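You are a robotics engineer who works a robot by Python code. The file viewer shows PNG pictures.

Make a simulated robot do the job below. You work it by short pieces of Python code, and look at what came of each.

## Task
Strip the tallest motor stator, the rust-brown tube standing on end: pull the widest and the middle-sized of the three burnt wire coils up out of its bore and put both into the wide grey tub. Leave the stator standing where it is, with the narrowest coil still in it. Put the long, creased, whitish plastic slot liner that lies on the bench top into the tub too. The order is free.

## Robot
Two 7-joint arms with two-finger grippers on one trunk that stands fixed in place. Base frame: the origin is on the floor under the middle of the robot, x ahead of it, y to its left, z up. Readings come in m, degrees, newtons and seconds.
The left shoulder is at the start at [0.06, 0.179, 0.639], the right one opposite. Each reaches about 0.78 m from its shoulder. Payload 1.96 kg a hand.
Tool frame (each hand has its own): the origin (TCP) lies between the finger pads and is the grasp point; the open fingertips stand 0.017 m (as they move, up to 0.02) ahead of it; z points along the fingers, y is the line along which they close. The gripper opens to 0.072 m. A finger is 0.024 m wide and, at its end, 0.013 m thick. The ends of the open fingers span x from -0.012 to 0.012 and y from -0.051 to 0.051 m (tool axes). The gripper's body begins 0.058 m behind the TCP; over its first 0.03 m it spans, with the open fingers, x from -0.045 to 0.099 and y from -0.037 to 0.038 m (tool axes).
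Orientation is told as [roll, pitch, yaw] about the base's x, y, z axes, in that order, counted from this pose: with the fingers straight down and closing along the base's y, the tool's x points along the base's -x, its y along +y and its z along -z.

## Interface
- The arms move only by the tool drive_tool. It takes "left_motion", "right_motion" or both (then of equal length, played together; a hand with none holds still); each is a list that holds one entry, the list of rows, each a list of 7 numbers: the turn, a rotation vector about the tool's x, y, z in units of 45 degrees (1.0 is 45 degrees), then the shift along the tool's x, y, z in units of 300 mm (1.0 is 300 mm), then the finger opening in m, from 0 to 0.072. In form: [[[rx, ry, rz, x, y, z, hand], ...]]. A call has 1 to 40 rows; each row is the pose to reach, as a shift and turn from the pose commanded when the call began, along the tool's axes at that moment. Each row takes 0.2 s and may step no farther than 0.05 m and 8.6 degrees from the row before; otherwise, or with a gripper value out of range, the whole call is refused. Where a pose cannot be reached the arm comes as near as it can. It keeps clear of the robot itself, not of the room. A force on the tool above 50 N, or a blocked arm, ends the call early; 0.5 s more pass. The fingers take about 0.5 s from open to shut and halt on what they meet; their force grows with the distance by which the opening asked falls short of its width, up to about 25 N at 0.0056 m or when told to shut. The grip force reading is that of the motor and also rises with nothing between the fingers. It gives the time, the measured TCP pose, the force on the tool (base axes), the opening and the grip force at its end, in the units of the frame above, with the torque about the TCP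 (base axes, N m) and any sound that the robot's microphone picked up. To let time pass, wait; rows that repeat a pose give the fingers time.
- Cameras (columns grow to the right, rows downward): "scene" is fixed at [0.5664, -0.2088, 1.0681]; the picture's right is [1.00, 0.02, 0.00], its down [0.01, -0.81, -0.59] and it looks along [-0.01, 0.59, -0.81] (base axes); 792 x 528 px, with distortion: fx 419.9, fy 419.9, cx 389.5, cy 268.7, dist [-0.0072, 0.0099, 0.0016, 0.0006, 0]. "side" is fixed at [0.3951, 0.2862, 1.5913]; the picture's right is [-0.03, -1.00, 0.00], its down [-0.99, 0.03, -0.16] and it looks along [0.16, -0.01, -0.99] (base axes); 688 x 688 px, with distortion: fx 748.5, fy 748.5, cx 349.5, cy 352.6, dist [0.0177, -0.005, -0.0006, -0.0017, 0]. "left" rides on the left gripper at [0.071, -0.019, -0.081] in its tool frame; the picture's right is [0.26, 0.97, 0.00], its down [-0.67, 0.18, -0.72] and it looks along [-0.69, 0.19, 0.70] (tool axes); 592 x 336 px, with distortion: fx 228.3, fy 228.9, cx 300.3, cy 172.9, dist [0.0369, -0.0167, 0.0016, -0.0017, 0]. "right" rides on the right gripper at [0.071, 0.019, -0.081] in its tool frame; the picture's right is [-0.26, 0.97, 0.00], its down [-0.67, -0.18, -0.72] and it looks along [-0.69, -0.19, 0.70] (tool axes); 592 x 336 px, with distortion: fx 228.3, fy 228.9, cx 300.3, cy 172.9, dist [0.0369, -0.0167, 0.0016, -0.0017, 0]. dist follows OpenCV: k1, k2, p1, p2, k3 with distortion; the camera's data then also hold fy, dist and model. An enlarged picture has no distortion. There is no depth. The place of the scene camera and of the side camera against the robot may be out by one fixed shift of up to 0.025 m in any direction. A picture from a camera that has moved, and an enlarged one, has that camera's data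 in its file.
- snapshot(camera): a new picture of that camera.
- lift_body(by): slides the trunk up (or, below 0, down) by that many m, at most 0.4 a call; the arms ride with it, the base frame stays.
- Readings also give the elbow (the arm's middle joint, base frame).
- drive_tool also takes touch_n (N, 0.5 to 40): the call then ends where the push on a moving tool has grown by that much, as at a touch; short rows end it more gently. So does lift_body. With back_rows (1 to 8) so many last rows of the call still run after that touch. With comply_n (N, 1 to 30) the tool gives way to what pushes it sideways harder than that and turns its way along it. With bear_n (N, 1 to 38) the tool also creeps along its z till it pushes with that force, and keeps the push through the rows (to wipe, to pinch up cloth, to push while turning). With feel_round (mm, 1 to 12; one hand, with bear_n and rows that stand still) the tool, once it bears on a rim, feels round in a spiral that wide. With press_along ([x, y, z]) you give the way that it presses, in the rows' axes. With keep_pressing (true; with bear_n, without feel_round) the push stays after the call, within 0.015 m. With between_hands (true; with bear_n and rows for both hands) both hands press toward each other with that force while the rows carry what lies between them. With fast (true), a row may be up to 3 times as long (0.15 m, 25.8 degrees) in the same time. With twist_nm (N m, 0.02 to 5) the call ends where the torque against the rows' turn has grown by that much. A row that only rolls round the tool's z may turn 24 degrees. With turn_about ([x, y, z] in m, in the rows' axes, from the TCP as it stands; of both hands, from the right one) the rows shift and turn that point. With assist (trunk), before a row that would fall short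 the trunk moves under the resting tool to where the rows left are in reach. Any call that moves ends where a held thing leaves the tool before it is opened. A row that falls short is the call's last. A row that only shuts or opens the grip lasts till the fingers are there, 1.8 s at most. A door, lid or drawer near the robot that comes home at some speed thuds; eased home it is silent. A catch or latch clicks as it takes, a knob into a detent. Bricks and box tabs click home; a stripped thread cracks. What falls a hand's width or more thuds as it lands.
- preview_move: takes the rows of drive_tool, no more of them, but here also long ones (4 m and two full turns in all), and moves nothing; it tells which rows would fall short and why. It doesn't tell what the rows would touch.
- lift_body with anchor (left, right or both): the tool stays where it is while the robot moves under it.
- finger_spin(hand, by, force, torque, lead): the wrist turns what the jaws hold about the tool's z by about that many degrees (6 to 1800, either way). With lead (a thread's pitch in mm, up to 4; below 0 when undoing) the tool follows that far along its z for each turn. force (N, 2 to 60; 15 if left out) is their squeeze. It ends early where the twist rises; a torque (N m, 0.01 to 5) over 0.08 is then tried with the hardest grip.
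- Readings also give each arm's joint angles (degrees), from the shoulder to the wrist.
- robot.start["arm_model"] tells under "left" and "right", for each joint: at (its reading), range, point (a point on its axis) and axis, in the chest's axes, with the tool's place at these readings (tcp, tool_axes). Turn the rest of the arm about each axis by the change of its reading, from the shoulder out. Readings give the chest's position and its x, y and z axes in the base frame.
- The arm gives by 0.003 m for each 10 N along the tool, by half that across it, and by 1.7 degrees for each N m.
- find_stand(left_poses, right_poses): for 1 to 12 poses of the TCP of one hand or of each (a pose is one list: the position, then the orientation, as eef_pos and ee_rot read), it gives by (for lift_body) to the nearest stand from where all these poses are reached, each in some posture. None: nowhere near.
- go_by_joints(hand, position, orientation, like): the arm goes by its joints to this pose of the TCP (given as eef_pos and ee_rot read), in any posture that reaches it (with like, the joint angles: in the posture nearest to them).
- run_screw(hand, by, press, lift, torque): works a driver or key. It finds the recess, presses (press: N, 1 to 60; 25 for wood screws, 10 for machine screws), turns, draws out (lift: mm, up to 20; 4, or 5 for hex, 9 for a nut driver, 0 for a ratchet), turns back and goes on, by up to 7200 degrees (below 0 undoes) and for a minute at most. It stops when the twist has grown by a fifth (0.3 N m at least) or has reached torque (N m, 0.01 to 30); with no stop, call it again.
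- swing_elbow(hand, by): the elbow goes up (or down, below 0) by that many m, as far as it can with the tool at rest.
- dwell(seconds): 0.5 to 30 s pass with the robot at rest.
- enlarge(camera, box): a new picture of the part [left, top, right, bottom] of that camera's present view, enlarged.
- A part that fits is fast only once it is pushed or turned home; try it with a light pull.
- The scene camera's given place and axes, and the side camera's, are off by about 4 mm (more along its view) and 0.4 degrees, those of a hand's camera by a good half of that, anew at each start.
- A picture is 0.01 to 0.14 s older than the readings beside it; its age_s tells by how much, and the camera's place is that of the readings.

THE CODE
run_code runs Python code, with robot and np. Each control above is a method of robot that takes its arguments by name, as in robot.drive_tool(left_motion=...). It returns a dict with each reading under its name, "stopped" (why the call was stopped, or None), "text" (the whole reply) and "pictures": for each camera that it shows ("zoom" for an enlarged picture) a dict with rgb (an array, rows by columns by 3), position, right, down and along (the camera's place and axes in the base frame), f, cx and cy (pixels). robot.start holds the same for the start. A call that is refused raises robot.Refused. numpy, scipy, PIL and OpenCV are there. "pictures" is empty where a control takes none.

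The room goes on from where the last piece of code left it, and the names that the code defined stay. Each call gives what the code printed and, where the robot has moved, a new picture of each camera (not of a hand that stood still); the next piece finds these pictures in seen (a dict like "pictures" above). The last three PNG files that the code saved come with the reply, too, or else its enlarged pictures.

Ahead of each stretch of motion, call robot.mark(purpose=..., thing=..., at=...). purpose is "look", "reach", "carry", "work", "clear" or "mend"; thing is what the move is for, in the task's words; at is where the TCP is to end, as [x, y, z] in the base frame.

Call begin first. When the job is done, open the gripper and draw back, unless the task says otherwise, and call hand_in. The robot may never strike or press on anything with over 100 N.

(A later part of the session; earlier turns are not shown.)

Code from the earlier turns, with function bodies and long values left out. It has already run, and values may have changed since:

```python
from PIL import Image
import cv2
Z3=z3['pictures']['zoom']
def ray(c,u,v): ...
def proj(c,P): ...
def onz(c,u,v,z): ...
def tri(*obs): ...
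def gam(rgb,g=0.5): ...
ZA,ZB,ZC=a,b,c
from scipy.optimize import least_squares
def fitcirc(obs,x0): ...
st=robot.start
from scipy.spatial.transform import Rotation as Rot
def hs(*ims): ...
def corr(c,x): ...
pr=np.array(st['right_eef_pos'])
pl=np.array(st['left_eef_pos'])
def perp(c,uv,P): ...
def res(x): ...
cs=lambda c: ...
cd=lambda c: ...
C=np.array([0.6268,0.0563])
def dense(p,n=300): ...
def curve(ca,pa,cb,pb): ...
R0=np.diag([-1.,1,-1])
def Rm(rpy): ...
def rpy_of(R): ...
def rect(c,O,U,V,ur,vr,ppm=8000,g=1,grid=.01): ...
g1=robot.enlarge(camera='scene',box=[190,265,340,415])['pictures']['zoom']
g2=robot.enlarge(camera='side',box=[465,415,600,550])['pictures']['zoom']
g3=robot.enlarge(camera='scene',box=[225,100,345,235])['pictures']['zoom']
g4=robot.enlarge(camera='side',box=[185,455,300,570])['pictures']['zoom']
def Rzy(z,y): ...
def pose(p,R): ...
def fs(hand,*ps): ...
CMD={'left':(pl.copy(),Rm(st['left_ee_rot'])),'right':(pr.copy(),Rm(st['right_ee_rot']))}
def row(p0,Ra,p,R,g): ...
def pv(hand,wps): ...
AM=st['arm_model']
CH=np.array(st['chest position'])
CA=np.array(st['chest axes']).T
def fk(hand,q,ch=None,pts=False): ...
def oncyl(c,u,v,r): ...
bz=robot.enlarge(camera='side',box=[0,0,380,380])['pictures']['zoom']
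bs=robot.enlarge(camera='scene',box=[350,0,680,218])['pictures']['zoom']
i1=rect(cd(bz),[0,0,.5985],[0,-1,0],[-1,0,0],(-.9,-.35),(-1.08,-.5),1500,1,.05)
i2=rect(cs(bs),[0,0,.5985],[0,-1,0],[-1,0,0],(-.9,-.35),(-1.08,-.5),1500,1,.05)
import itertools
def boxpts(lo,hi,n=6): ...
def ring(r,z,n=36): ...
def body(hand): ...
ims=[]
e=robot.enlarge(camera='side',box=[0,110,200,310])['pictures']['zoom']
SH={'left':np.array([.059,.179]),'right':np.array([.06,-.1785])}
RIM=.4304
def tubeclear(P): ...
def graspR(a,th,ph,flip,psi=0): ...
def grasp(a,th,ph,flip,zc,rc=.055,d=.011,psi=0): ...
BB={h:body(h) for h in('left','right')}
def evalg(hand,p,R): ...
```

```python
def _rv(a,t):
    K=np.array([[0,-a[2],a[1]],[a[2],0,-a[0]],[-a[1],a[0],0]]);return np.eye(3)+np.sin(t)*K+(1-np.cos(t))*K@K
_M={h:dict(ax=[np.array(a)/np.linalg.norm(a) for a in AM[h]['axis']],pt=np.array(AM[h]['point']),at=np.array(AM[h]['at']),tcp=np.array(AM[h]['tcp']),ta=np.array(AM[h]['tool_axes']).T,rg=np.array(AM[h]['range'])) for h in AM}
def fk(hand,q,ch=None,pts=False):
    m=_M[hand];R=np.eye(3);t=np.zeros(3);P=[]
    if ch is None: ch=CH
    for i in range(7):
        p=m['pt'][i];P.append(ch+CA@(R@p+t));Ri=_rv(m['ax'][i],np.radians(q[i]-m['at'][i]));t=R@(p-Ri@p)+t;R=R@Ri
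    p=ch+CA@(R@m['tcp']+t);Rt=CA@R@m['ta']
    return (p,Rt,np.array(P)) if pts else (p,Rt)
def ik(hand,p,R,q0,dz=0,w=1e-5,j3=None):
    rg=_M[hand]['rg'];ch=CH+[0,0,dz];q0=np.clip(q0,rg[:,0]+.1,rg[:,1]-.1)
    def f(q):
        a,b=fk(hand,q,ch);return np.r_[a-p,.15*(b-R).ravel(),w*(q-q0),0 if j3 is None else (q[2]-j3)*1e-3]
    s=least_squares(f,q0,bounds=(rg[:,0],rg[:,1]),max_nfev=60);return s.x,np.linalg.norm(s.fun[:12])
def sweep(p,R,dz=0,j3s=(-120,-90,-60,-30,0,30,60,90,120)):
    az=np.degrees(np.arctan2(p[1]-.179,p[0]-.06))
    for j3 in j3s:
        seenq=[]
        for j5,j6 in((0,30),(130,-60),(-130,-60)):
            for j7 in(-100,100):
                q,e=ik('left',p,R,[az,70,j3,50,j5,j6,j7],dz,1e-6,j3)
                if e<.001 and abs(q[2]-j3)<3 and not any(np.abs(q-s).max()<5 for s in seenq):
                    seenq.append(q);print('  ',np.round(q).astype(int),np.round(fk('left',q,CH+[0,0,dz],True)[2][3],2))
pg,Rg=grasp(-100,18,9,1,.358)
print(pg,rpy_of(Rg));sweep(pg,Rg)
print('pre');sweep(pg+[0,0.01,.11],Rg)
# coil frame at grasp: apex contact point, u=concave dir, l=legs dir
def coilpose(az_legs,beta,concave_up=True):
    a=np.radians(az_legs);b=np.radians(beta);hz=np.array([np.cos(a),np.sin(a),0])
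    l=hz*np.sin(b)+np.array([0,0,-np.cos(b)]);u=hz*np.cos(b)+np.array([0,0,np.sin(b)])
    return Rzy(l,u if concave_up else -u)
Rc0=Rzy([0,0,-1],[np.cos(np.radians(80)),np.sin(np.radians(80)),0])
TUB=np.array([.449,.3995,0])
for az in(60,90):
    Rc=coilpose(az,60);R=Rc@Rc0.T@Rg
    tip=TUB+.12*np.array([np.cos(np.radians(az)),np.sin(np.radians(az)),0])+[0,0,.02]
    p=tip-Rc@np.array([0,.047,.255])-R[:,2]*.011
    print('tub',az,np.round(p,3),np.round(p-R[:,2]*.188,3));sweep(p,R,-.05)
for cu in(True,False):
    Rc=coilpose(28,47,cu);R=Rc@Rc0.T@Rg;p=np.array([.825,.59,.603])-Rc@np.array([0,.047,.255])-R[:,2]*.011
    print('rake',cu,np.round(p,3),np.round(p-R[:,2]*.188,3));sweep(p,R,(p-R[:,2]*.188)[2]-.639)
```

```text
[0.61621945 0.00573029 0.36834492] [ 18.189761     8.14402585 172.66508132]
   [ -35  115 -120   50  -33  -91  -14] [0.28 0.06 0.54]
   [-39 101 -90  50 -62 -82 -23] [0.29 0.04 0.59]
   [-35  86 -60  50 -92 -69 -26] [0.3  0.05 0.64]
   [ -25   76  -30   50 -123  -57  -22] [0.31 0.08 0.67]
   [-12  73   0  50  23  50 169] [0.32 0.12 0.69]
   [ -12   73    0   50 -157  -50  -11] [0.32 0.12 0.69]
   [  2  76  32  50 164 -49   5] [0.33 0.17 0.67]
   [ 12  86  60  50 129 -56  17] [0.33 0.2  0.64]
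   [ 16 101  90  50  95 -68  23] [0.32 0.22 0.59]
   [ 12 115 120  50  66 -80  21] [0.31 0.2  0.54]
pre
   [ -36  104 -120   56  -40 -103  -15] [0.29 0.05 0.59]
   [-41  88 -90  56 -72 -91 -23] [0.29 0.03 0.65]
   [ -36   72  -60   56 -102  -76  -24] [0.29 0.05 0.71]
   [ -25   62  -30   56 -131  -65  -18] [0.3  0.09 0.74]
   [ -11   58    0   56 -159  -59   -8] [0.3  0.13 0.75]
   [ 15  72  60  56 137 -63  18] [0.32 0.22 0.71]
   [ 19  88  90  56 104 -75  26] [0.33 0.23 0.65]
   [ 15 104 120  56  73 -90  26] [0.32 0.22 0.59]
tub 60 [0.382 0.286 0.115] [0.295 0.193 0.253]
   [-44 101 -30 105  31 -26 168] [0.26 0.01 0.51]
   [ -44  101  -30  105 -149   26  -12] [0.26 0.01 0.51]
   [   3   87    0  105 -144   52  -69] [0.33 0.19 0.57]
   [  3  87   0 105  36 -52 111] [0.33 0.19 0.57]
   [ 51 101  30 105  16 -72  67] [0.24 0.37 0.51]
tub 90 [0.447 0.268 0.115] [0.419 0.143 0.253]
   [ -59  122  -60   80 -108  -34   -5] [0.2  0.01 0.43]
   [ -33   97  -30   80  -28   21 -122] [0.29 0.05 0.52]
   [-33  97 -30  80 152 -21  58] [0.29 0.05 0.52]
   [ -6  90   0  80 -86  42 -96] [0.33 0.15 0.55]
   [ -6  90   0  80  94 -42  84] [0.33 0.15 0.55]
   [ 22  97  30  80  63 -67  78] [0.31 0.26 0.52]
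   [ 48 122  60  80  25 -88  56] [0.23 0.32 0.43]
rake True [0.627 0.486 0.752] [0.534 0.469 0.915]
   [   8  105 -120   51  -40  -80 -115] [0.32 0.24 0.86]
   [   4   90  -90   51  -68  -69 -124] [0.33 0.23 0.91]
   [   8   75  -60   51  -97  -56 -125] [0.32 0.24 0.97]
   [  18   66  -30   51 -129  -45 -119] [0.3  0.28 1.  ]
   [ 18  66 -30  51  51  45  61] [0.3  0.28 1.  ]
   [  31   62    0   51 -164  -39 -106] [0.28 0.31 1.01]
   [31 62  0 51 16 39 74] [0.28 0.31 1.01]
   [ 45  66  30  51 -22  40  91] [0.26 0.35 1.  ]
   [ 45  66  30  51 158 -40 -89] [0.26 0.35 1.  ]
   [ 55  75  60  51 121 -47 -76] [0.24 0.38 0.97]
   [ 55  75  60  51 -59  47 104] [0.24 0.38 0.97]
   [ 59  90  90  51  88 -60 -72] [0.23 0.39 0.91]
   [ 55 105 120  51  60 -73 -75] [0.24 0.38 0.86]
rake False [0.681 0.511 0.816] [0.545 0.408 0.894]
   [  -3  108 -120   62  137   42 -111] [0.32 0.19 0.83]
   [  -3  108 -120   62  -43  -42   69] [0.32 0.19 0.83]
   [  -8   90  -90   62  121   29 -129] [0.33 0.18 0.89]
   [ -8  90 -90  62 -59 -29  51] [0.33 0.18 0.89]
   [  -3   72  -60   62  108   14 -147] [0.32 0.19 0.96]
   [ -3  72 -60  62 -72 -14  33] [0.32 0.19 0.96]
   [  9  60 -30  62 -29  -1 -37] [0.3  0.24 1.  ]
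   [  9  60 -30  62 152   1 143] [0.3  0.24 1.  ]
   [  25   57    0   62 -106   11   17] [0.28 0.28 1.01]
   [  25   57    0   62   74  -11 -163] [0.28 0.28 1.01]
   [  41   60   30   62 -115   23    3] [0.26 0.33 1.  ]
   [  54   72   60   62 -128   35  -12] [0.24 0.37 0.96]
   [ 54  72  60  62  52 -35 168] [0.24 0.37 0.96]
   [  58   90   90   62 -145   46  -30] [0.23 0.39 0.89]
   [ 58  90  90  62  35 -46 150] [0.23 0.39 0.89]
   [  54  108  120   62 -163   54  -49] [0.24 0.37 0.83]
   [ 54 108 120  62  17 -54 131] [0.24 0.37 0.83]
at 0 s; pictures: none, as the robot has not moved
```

```python
ER=np.array([np.cos(np.radians(-100)),np.sin(np.radians(-100)),0])
BN=np.array([.703,.711]);BP=np.array([.7748,.5209])   # bench edge: inward normal and a point
def handpts(hand,g=.03):
    f=np.array([[x,s*(g/2+y),z] for s in(1,-1) for x in(-.012,.012) for y in(0,.014) for z in(.02,0,-.03)])
    return np.vstack(list(BB[hand].values())+[f,ring(.045,-.19),ring(.04,-.15)])
def solidclear(P):
    r=np.hypot(P[:,0]-C[0],P[:,1]-C[1]);return np.hypot(np.maximum(r-.084,0),np.maximum(P[:,2]-RIM,0)).min()
ppre=pg-ER*.018+[0,0,.12]
qpre,e=ik('left',ppre,Rg,[-33,68,-50,56,-112,-72,-22],0,1e-6,-50);print(qpre,e)
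for p1_ in (pl,pl+[.03,-.03,.06],pl+[.05,-.08,.10]):
  q0,e=ik('left',p1_,Rm([0,0,0]),st['left_joint angles'],0,1e-6,3)
  print('from',p1_,np.round(q0))
  for t in np.linspace(0,1,13):
    p,R=fk('left',q0+(qpre-q0)*t);P=handpts('left')@R.T+p
    print(np.round(p,3),round(solidclear(P),3),round(-((P[:,:2]-BP)@BN).max(),3))
```

```text
[ -31.83591033   67.18311856  -49.9999969    54.40014066 -112.49756314
  -73.44830635  -22.55594048] 1.4769274811789391e-06
from [0.3497 0.4524 0.3889] [ 46.  40.   3. 107.  -4.  33. -41.]
[0.35  0.452 0.389] 0.358 0.303
[0.39  0.488 0.393] 0.357 0.26
[0.44  0.51  0.407] 0.343 0.206
[0.498 0.515 0.427] 0.323 0.162
[0.558 0.499 0.451] 0.297 0.133
[0.614 0.461 0.474] 0.265 0.12
[0.66  0.405 0.492] 0.224 0.13
[0.692 0.336 0.505] 0.179 0.164
[0.706 0.26  0.51 ] 0.136 0.179
[0.703 0.186 0.508] 0.079 0.21
[0.684 0.119 0.501] 0.035 0.252
[0.655 0.064 0.493] 0.03 0.305
[0.619 0.023 0.488] 0.028 0.363
from [0.3797 0.4224 0.4489] [ 40.  32.   3. 107.  -2.  41. -36.]
[0.38  0.422 0.449] 0.325 0.303
[0.42  0.459 0.451] 0.326 0.26
[0.468 0.482 0.462] 0.323 0.206
[0.523 0.488 0.48 ] 0.308 0.163
[0.579 0.474 0.501] 0.286 0.136
[0.632 0.439 0.52 ] 0.258 0.123
[0.675 0.386 0.535] 0.222 0.134
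[0.704 0.319 0.543] 0.183 0.167
[0.716 0.246 0.541] 0.145 0.187
[0.711 0.174 0.532] 0.089 0.216
[0.69  0.11  0.517] 0.051 0.257
[0.657 0.059 0.501] 0.037 0.307
[0.619 0.023 0.488] 0.028 0.363
from [0.3997 0.3724 0.4889] [ 32.  24.   3. 110.  -2.  46. -28.]
[0.4   0.372 0.489] 0.277 0.324
[0.442 0.409 0.489] 0.287 0.279
[0.491 0.434 0.499] 0.285 0.224
[0.543 0.443 0.515] 0.279 0.181
[0.596 0.432 0.534] 0.264 0.154
[0.645 0.402 0.552] 0.242 0.141
[0.684 0.353 0.564] 0.213 0.15
[0.711 0.291 0.568] 0.182 0.182
[0.72  0.223 0.563] 0.142 0.2
[0.713 0.157 0.548] 0.095 0.227
[0.691 0.098 0.528] 0.062 0.264
[0.658 0.054 0.506] 0.042 0.311
[0.619 0.023 0.488] 0.028 0.363
at 0 s; pictures: none, as the robot has not moved
```

```python
from scipy.spatial.transform import Slerp
LAST=dict(st);GRIP={'left':.072,'right':.072}
def show(r,hand='left'):
    global LAST;LAST=r
    print('t',r.get('t'),'stopped',r['stopped']);print({k:v for k,v in r.items() if k.startswith(hand) or k=='chest position'})
def sync(hand,r): CMD[hand]=(np.array(r[hand+'_eef_pos']),Rm(r[hand+'_ee_rot']))
def seg(a,b,n,ease=True):
    (p0,Ra,g0),(p1,Rb,g1)=a,b;sl=Slerp([0,1],Rot.from_matrix([Ra,Rb]));o=[]
    for i in range(1,n+1):
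        t=i/n;s_=(.5*t+.5*(3*t*t-2*t**3)) if ease else t;s_=min(s_,1)
        o.append((np.array(p0)+(np.array(p1)-p0)*s_,sl(s_).as_matrix(),g0+(g1-g0)*s_))
    return o
def cur(hand='left'): return (CMD[hand][0].copy(),CMD[hand][1].copy(),GRIP[hand])
def drive(left=None,right=None,**kw):
    a={}
    for h,w in(('left',left),('right',right)):
        if w: a[h+'_motion']=[[row(*CMD[h],p,R,g) for p,R,g in w]]
    r=robot.drive_tool(**a,**kw)
    for h,w in(('left',left),('right',right)):
        if w:
            if r['stopped'] or 'comply_n' in kw or 'bear_n' in kw: sync(h,r)
            else: CMD[h]=(np.array(w[-1][0]),w[-1][1])
            GRIP[h]=w[-1][2];show(r,h)
    extra=[l for l in r['text'].split('\n') if not l.startswith(('left_','right_','t:','chest','trunk'))]
    if extra:print(extra)
    return r
pR=np.array([.37,-.22,.425])
wr=seg(cur('right'),(pR,CMD['right'][1],.072),8)
wl=[(CMD['left'][0],CMD['left'][1],.028)]*8
print(pv('right',wr))
robot.mark(purpose='clear',thing='right hand, out of the left arm\'s way to the stator',at=pR.tolist())
r=drive(left=wl,right=wr)
ppre=pg-ER*.018+[0,0,.125]
robot.mark(purpose='reach',thing='widest burnt wire coil',at=ppre.tolist())
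r=robot.go_by_joints(hand='left',position=ppre.tolist(),orientation=rpy_of(Rg).tolist(),like=[float(v) for v in qpre]);show(r);print(r['text'])
CMD['left']=(ppre.copy(),Rg.copy())
```

```text
every row is in reach
t 2.9 stopped None
{'left_eef_pos': [0.3491, 0.4529, 0.3902], 'left_ee_rot': [-0.1, 0.3, -0.1], 'left_force': [-0.6, 0.7, -0.3], 'left_moment': [-0.01, -0.01, -0.02], 'left_finger_gap': 0.0276, 'left_gripper_force': 0.1, 'left_joint angles': [45.9, 40.0, 2.8, 107.3, -3.4, 33.1, -40.9], 'left_elbow': [0.1994, 0.3211, 0.8216], "left joints allow a turn about the tool's z of": [170.0, -260.0], 'chest position': [0.0009, 0.0005, 0.6378]}
t 2.9 stopped None
{'right_eef_pos': [0.3709, -0.2185, 0.4237], 'right_ee_rot': [-0.1, 0.1, 0.0], 'right_force': [-0.6, -0.6, 0.4], 'right_moment': [0.0, 0.01, -0.01], 'right_finger_gap': 0.0719, 'right_gripper_force': 0.0, 'right_joint angles': [6.1, 22.7, -1.0, 129.5, 0.7, 27.8, -7.8], 'right_elbow': [0.1951, -0.1965, 0.8738], "right joints allow a turn about the tool's z of": [230.0, -210.0], 'chest position': [0.0009, 0.0005, 0.6378]}
["left joints allow a turn about the tool's z of: [170.0, -260.0]", "right joints allow a turn about the tool's z of: [230.0, -210.0]"]
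t 6.0 stopped None
{'left_eef_pos': [0.6197, 0.0211, 0.4931], 'left_ee_rot': [18.0, 8.2, 172.8], 'left_force': [-0.6, 0.0, -0.2], 'left_moment': [0.01, -0.01, -0.02], 'left_finger_gap': 0.0276, 'left_gripper_force': 0.0, 'left_joint angles': [-32.6, 66.3, -50.7, 55.2, -112.5, -73.7, -22.4], 'left_elbow': [0.2897, 0.0602, 0.7262], 'chest position': [0.0013, -0.0007, 0.6372]}
t: 6.0
left_eef_pos: [0.6197, 0.0211, 0.4931]
left_ee_rot: [18.0, 8.2, 172.8]
left_force: [-0.6, 0.0, -0.2]
left_moment: [0.01, -0.01, -0.02]
left_finger_gap: 0.0276
left_gripper_force: 0.0
left_joint angles: [-32.6, 66.3, -50.7, 55.2, -112.5, -73.7, -22.4]
left_elbow: [0.2897, 0.0602, 0.7262]
right_eef_pos: [0.3709, -0.219, 0.4235]
right_ee_rot: [0.0, 0.1, 0.0]
right_force: [0.8, -0.3, 0.3]
right_moment: [0.02, 0.0, 0.01]
right_finger_gap: 0.0719
right_gripper_force: 0.1
right_joint angles: [6.2, 22.5, -1.0, 129.6, 0.7, 27.9, -7.8]
right_elbow: [0.1937, -0.1914, 0.8758]
trunk travel left (down, up): [-0.184, 0.806]
chest position: [0.0013, -0.0007, 0.6372]
chest axes: [[1.0, 0.0, -0.0022], [0.0, 1.0, 0.0006], [0.0022, -0.0006, 1.0]]
at 6 s; pictures: scene, right, left, side
```

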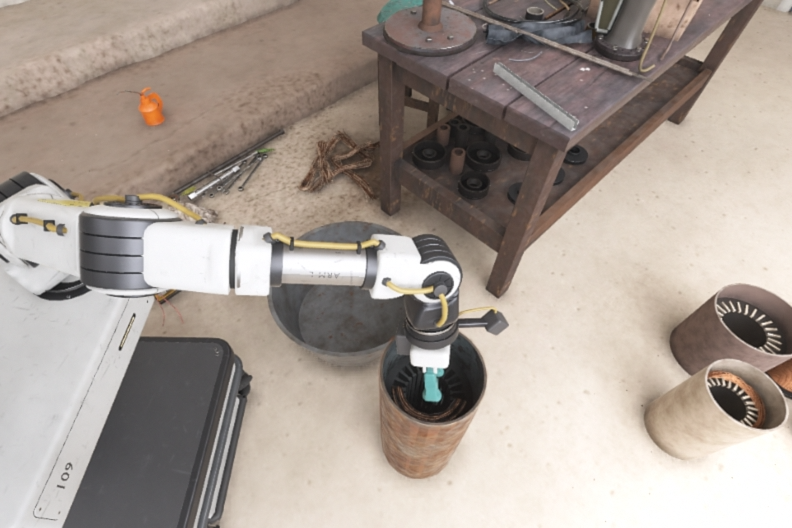

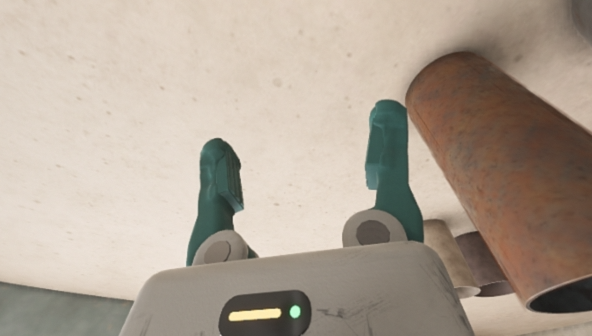

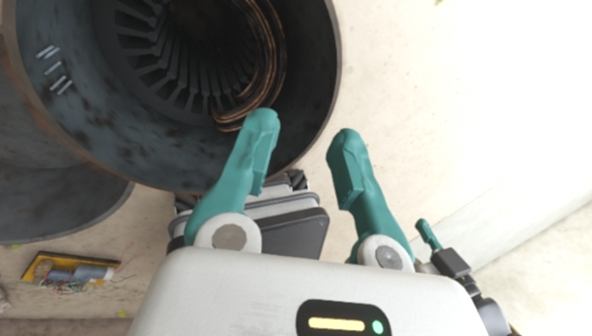

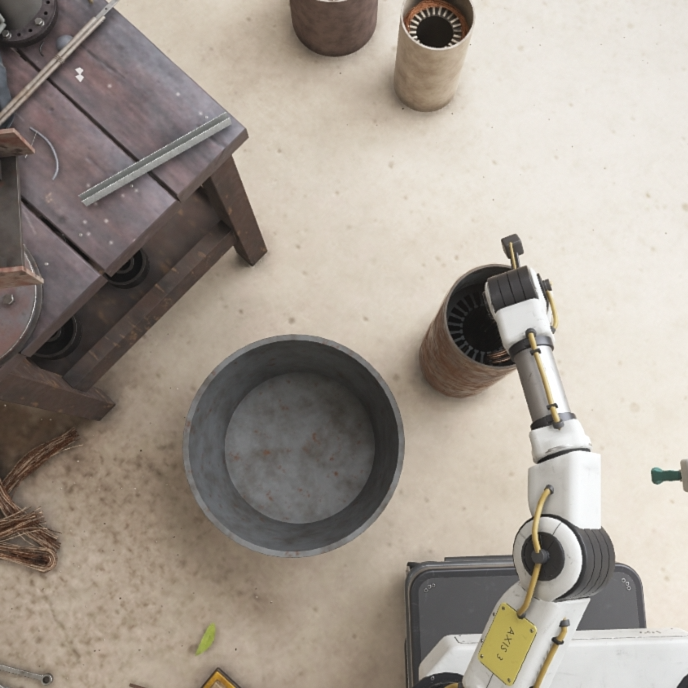

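```python
def circ(r,z,a0=0,a1=360,n=72):
    a=np.radians(np.linspace(a0,a1,n));return np.c_[C[0]+r*np.cos(a),C[1]+r*np.sin(a),np.full(n,z)]
def dots(im,c,P,col,rad=1):
    for q in proj(c,P):
        if np.abs(q).max()<5000: cv2.circle(im,(int(round(q[0])),int(round(q[1]))),rad,col,-1)
H1=robot.enlarge(camera='left',box=[0,0,400,227])['pictures']['zoom']
H1b=robot.enlarge(camera='left',box=[130,0,370,140])['pictures']['zoom']
def up(c,k=2,g=.5):
    d=dict(c);d['rgb']=cv2.resize(gam(c['rgb'],g),None,fx=k,fy=k,interpolation=cv2.INTER_CUBIC);d['f']=c['f']*k
    if 'fy' in c:d['fy']=c['fy']*k
    d['cx']=(c['cx']+.5)*k-.5;d['cy']=(c['cy']+.5)*k-.5;return d
U1=up(H1,2.5);im=U1['rgb'].copy()
for P,col in[(circ(.084,RIM),(255,0,0)),(circ(.080,RIM),(255,0,0)),(circ(.080,.326),(0,255,0)),(circ(.040,.326),(0,255,0)),(circ(.0537,.362,-175,-25,16),(0,255,255))]:dots(im,U1,P,col,2)
Image.fromarray(im).save('a.png')
U1b=up(H1b,2.5,.45);Image.fromarray(U1b['rgb']).save('b.png')
h=robot.enlarge(camera='left',box=[140,90,460,280])['pictures']['zoom']
p,R=np.array(r['left_eef_pos']),Rm(r['left_ee_rot'])
sc=robot.enlarge(camera='scene',box=[380,320,500,430])['pictures']['zoom'];im=gam(sc['rgb'],.7)
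dots(im,cs(sc),np.vstack(list(BB['left'].values()))@R.T+p,(255,0,0))
Image.fromarray(hs(rect(h,p+R[:,0]*.010,R[:,1],R[:,2],(-.045,.045),(-.065,.035),8000,.8),im)).save('c.png')
```

```text
at 6 s; pictures: a.png, b.png, c.png
```

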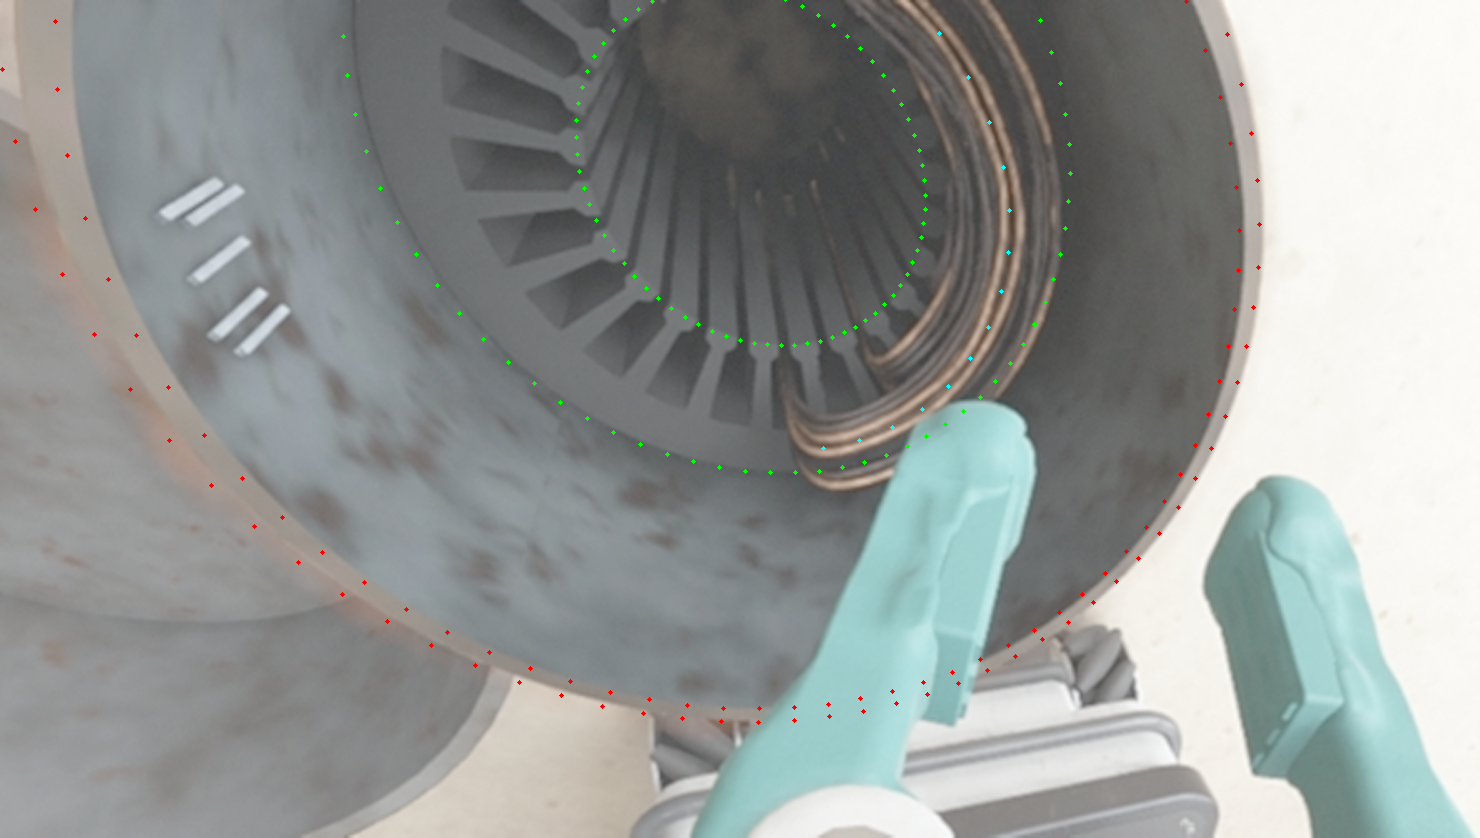

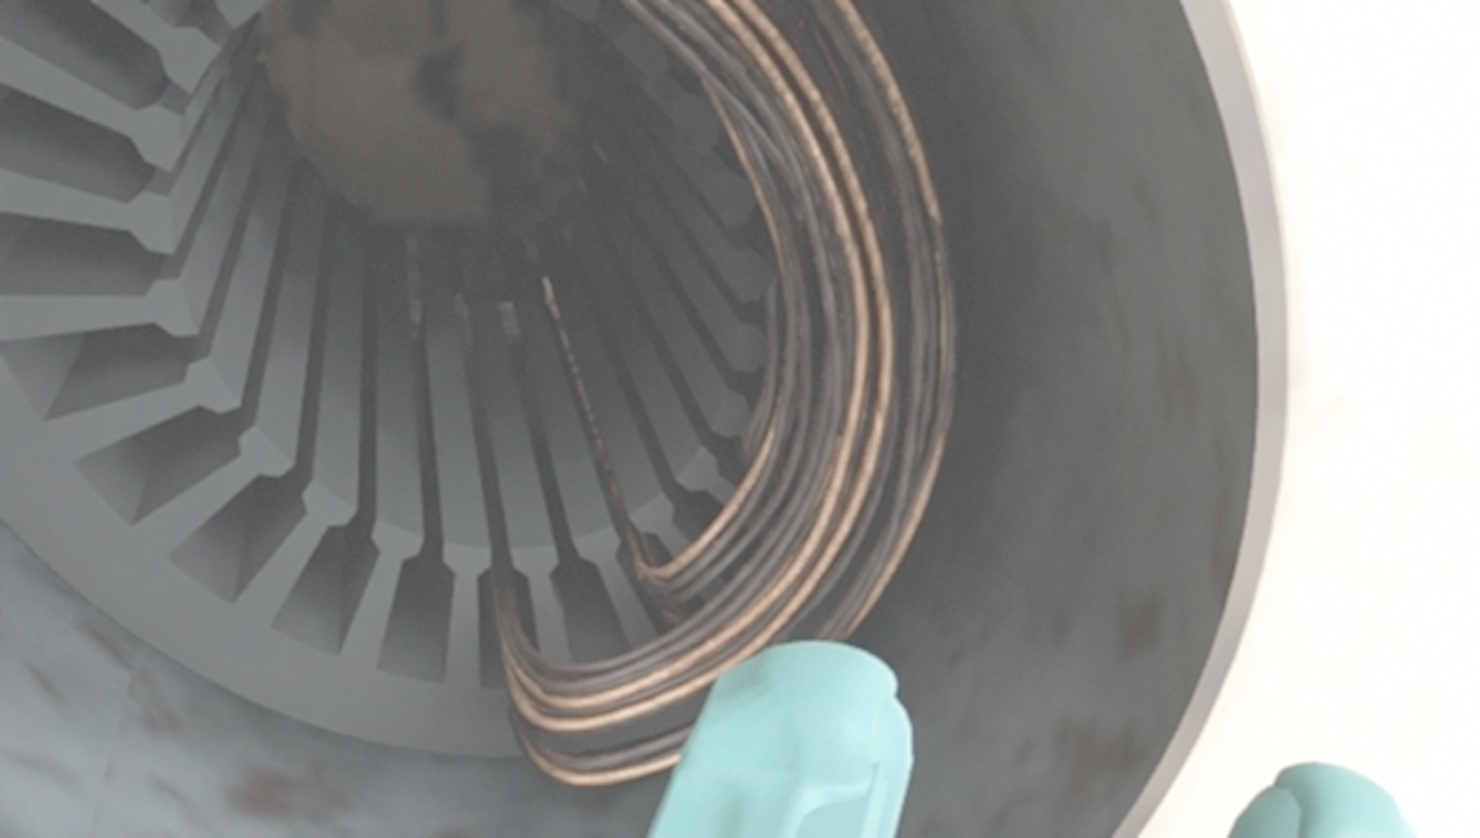

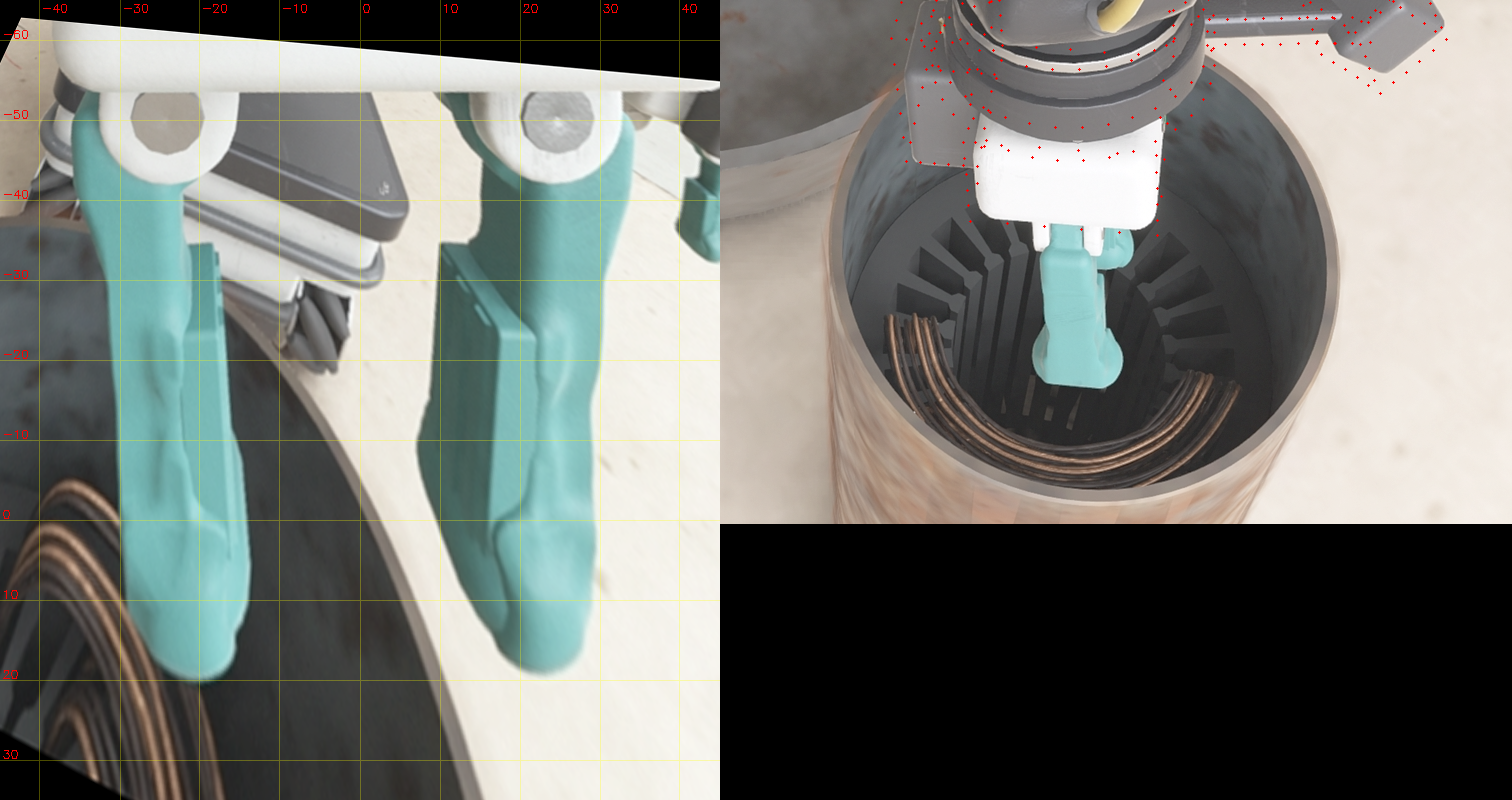

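```python
def fitz(c,pts,z):
    P=np.array([onz(c,u,v,z) for u,v in pts]);s=least_squares(lambda x:np.hypot(P[:,0]-x[0],P[:,1]-x[1])-x[2],[.62,.05,.06]);return np.round(s.x,4),np.round(s.fun*1000,1)
# edge-refined points
def edge(c,r0,z,angs,sign,w=.003):
    g=cv2.GaussianBlur(c['rgb'].astype(np.float32)[...,0],(0,0),1.2);o=[]
    for a in np.radians(angs):
        rs=np.linspace(r0-w,r0+w,61);P=np.c_[C[0]+rs*np.cos(a),C[1]+rs*np.sin(a),np.full(61,z)];q=proj(c,P).astype(np.float32)
        if q.min()<2 or q[:,0].max()>g.shape[1]-3 or q[:,1].max()>g.shape[0]-3: continue
        v=cv2.remap(g,q[None,:,0],q[None,:,1],cv2.INTER_LINEAR)[0];d=np.gradient(v)*sign;o.append(tuple(q[np.argmax(d)]))
    return o
angs=[95,105,115,125,135,145,155,165,175,215,225,235,245,255,265,275,285,295,305]
for z in(.428,.4304,.433):
    print(z,fitz(U1,edge(U1,.0795,RIM,angs,1),z))
for z in(.322,.326,.330):
    print(z,fitz(U1,[(354,40),(370,150),(419,252),(510,360),(615,430),(720,466),(770,471)],z))
    print(z,fitz(U1,[(584,100),(588,190),(615,245),(650,284),(690,315),(720,331),(765,343),(808,343),(845,337),(877,317),(902,290)],z))
print('bright');curve(cd(ZB),[(320,120),(400,160),(470,250),(505,350),(490,460),(430,545),(340,600),(215,632)],U1b,[(738,5),(805,90),(860,200),(886,330),(873,450),(830,555),(760,645),(670,702),(580,724)])
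print('mid inner');curve(cd(ZB),[(372,236),(395,256),(412,285),(427,335),(428,400),(412,475),(385,515),(335,562)],U1b,[(712,95),(750,180),(775,260),(783,350),(770,440),(735,505),(690,553),(655,572)])
print('outer');curve(cd(ZB),[(340,72),(410,105),(480,175),(530,255),(553,340),(552,400),(535,480),(495,550),(440,612),(370,650),(280,670)],U1b,[(843,5),(895,100),(935,210),(950,320),(944,430),(915,520),(870,605)])
```

```text
0.428 (array([0.6258, 0.0555, 0.0816]), array([-0.8, -0.7, -0.6, -1. ,  2.9,  2.8, -0.1, -0.2, -2.6, -0. , -0. ,
       -0.1,  0. ,  0.1,  0.1,  0.1,  0.1,  0.2,  0.1]))
0.4304 (array([0.6268, 0.0556, 0.0802]), array([-0.8, -0.7, -0.6, -1. ,  2.8,  2.7, -0.1, -0.2, -2.6, -0. , -0. ,
       -0.1,  0. ,  0.1,  0.1,  0.1,  0.1,  0.2,  0.1]))
0.433 (array([0.6278, 0.0556, 0.0788]), array([-0.7, -0.7, -0.6, -1. ,  2.8,  2.7, -0.1, -0.2, -2.5, -0. , -0. ,
       -0.1,  0. ,  0.1,  0.1,  0.1,  0.1,  0.2,  0.1]))
0.322 (array([0.6249, 0.0567, 0.0798]), array([-0.3,  0.4,  0.1, -0. , -0.3,  0.1,  0. ]))
0.322 (array([0.6264, 0.0545, 0.0412]), array([-0.2,  0.4,  0.3, -0.3, -0.3, -0. , -0.1, -0.2,  0.7,  0.1, -0.3]))
0.326 (array([0.6259, 0.0567, 0.0785]), array([-0.3,  0.4,  0.1, -0. , -0.3,  0.1,  0. ]))
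0.326 (array([0.6274, 0.0546, 0.0406]), array([-0.2,  0.4,  0.3, -0.3, -0.3, -0. , -0.1, -0.2,  0.7,  0.1, -0.3]))
0.33 (array([0.6268, 0.0567, 0.0772]), array([-0.3,  0.4,  0.1, -0. , -0.3,  0.1,  0. ]))
0.33 (array([0.6283, 0.0547, 0.0399]), array([-0.2,  0.4,  0.3, -0.3, -0.3, -0. , -0.1, -0.2,  0.6,  0.1, -0.3]))
bright
[738.   5.] [([0.6673, 0.0192, 0.3571], 'r 0.0549', 'a -43'), ([0.6371, -0.0484, -0.0219], 'r 0.1052', 'a -84')]
[777.  51.] [([0.6625, 0.0137, 0.3537], 'r 0.0556', 'a -50'), ([0.633, -0.0452, 0.06], 'r 0.1017', 'a -86')]
[812. 101.] [([0.6567, 0.0083, 0.3494], 'r 0.0566', 'a -58'), ([0.6308, -0.038, 0.1406], 'r 0.0944', 'a -88')]
[841. 155.] [([0.6495, 0.0023, 0.3421], 'r 0.0585', 'a -67'), ([0.6302, -0.0282, 0.2148], 'r 0.0845', 'a -88')]
[864. 211.] [([0.6404, -0.0039, 0.3312], 'r 0.0618', 'a -77'), ([0.6321, -0.0156, 0.2857], 'r 0.0721', 'a -86')]
[879. 270.] [([0.6326, -0.0053, 0.3333], 'r 0.0619', 'a -85')]
[886. 331.] []
[884. 392.] [([0.6253, 0.0037, 0.3711], 'r 0.0526', 'a -92')]
[873. 451.] [([0.6242, 0.01, 0.3924], 'r 0.0464', 'a -93'), ([0.6193, 0.0061, 0.3776], 'r 0.0508', 'a -99')]
[853. 509.] [([0.629, 0.0206, 0.425], 'r 0.0357', 'a -87'), ([0.6075, 0.0063, 0.3676], 'r 0.0536', 'a -111')]
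[825. 563.] [([0.6316, 0.0284, 0.4457], 'r 0.0283', 'a -80'), ([0.5989, 0.0103, 0.3668], 'r 0.0538', 'a -121')]
[790. 613.] [([0.6338, 0.0351, 0.4614], 'r 0.0223', 'a -72'), ([0.5911, 0.0159, 0.3668], 'r 0.0539', 'a -131')]
[747. 656.] [([0.636, 0.041, 0.4735], 'r 0.0179', 'a -59'), ([0.5845, 0.023, 0.3672], 'r 0.0538', 'a -142')]
[696. 690.] [([0.6378, 0.046, 0.4819], 'r 0.0151', 'a -43'), ([0.5791, 0.0312, 0.3668], 'r 0.0538', 'a -152')]
[640. 713.] [([0.6396, 0.0506, 0.4882], 'r 0.0140', 'a -24'), ([0.5752, 0.0402, 0.3656], 'r 0.0541', 'a -163')]
[580. 724.] [([0.6412, 0.0547, 0.4921], 'r 0.0145', 'a -6'), ([0.5726, 0.0493, 0.3631], 'r 0.0546', 'a -173')]
mid inner
[712.  95.] [([0.6549, 0.0195, 0.3352], 'r 0.0463', 'a -53'), ([0.6268, -0.0168, 0.11], 'r 0.0731', 'a -90')]
[727. 127.] [([0.6515, 0.0181, 0.3386], 'r 0.0455', 'a -57'), ([0.6251, -0.0138, 0.1501], 'r 0.0701', 'a -91')]
[742. 160.] [([0.6477, 0.0163, 0.3392], 'r 0.0451', 'a -62'), ([0.6239, -0.0106, 0.1878], 'r 0.0669', 'a -92')]
[755. 194.] [([0.6433, 0.0142, 0.3376], 'r 0.0452', 'a -69'), ([0.6236, -0.0067, 0.2251], 'r 0.0631', 'a -93')]
[767. 228.] [([0.6378, 0.0116, 0.3322], 'r 0.0461', 'a -76'), ([0.6254, -0.0008, 0.268], 'r 0.0571', 'a -91')]
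[775. 262.] [([0.6307, 0.0084, 0.3207], 'r 0.0481', 'a -85')]
[781. 298.] [([0.6286, 0.0109, 0.3342], 'r 0.0455', 'a -88')]
[783. 333.] []
[782. 370.] []
[779. 406.] []
[770. 440.] [([0.6204, 0.0207, 0.3759], 'r 0.0361', 'a -100')]
[755. 473.] [([0.6236, 0.0263, 0.3979], 'r 0.0302', 'a -96'), ([0.6107, 0.0196, 0.3607], 'r 0.0401', 'a -114')]
[736. 503.] [([0.6269, 0.032, 0.417], 'r 0.0243', 'a -90'), ([0.6024, 0.0209, 0.3503], 'r 0.0430', 'a -125')]
[713. 532.] [([0.6289, 0.0366, 0.4301], 'r 0.0198', 'a -84'), ([0.5973, 0.0244, 0.3485], 'r 0.0434', 'a -133')]
[687. 555.] [([0.6304, 0.0406, 0.4396], 'r 0.0161', 'a -77'), ([0.5928, 0.0287, 0.3466], 'r 0.0438', 'a -141')]
[655. 572.] [([0.6317, 0.0445, 0.4465], 'r 0.0128', 'a -68'), ([0.5886, 0.0336, 0.3427], 'r 0.0445', 'a -149')]
outer
[843.   5.] [([0.6681, 0.0052, 0.3544], 'r 0.0657', 'a -51'), ([0.6426, -0.0764, 0.0147], 'r 0.1337', 'a -83')]
[864.  41.] [([0.6642, 0.0017, 0.3524], 'r 0.0661', 'a -56'), ([0.64, -0.065, 0.0897], 'r 0.1221', 'a -84')]
[885.  79.] [([0.6599, -0.002, 0.3495], 'r 0.0670', 'a -60'), ([0.6384, -0.0539, 0.1548], 'r 0.1108', 'a -84')]
[903. 117.] [([0.6552, -0.0054, 0.3471], 'r 0.0679', 'a -65'), ([0.6387, -0.0411, 0.2193], 'r 0.0982', 'a -83')]
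[919. 157.] [([0.6495, -0.0098, 0.3406], 'r 0.0699', 'a -71'), ([0.6394, -0.0294, 0.2735], 'r 0.0866', 'a -82')]
[932. 198.] [([0.642, -0.016, 0.3268], 'r 0.0739', 'a -78')]
[941. 239.] [([0.6393, -0.0123, 0.3434], 'r 0.0697', 'a -80')]
[947. 281.] [([0.6366, -0.0091, 0.3573], 'r 0.0661', 'a -81')]
[950. 324.] [([0.634, -0.0059, 0.37], 'r 0.0626', 'a -83')]
[951. 366.] [([0.6313, -0.0032, 0.3805], 'r 0.0596', 'a -86')]
[947. 409.] [([0.6288, -0.0004, 0.3901], 'r 0.0568', 'a -88')]
[939. 450.] [([0.6328, 0.009, 0.4183], 'r 0.0477', 'a -83'), ([0.6199, -0.0032, 0.3795], 'r 0.0599', 'a -97')]
[927. 491.] [([0.635, 0.016, 0.4369], 'r 0.0411', 'a -78'), ([0.6119, -0.0036, 0.373], 'r 0.0617', 'a -104')]
[910. 530.] [([0.6367, 0.0219, 0.4514], 'r 0.0358', 'a -74'), ([0.6042, -0.0027, 0.3682], 'r 0.0632', 'a -111')]
[891. 568.] [([0.6379, 0.0268, 0.4626], 'r 0.0316', 'a -69'), ([0.5975, -0.0004, 0.3663], 'r 0.0638', 'a -117')]
[870. 605.] [([0.639, 0.031, 0.472], 'r 0.0281', 'a -64'), ([0.5915, 0.0029, 0.366], 'r 0.0640', 'a -124')]
at 6 s; pictures: none, as the robot has not moved
```

```python
C=np.array([.6268,.0557])
pg,Rg=grasp(-100,15,6,1,.360,rc=.0545-.0028,d=.009)
print(pg,evalg('left',pg,Rg))
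pa=pg+[0,0,.019]-ER*.0005
w=seg(cur(),(pa,Rg,.028),9)
print([min(evalg('left',p,R)[0].values()) for p,R,g in w]);print(pv('left',w+[(pg,Rg,.028)]))
robot.mark(purpose='reach',thing='widest burnt wire coil',at=pg.tolist())
r=drive(left=w)
def fingerlook(r,name='a.png',extra=()):
    h=robot.enlarge(camera='left',box=[200,50,420,190])['pictures']['zoom'];U=up(h,2.5,.5);im=U['rgb'].copy()
    for P,col in extra:dots(im,U,P,col,2)
    Image.fromarray(im).save(name);return U
U2=fingerlook(r,extra=[(circ(.080,.326),(0,255,0)),(circ(.040,.326),(0,255,0)),(circ(.0537,.363,-170,-30,15),(0,255,255))])
print(pa)
sc=robot.enlarge(camera='scene',box=[380,350,500,440])['pictures']['zoom'];Image.fromarray(gam(sc['rgb'],.7)).save('b.png')
```

```text
[0.61732959 0.00722554 0.36864888] ({'white': 0.0051, 'box': 0.0065, 'ring': 0.0299, 'cam': 0.0135, 'stalk': 0.0229}, 0.5611919510824142)
[0.1049, 0.095, 0.0832, 0.0704, 0.0576, 0.0458, 0.0357, 0.0258, 0.0184]
every row is in reach
t 8.4 stopped None
{'left_eef_pos': [0.6166, 0.0085, 0.3877], 'left_ee_rot': [15.2, 5.6, 171.7], 'left_force': [4.2, 4.2, 2.1], 'left_moment': [0.0, -0.03, 0.08], 'left_finger_gap': 0.0267, 'left_gripper_force': 0.1, 'left_joint angles': [-31.0, 79.5, -47.9, 47.6, -110.9, -67.6, -20.8], 'left_elbow': [0.3044, 0.06, 0.6666], "left joints allow a turn about the tool's z of": [160.0, -190.0], 'chest position': [0.0014, -0.0005, 0.6372]}
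["left joints allow a turn about the tool's z of: [160.0, -190.0]"]
[0.61741641 0.00771795 0.38764888]
at 8 s; pictures: scene, left, side, a.png, b.png
```

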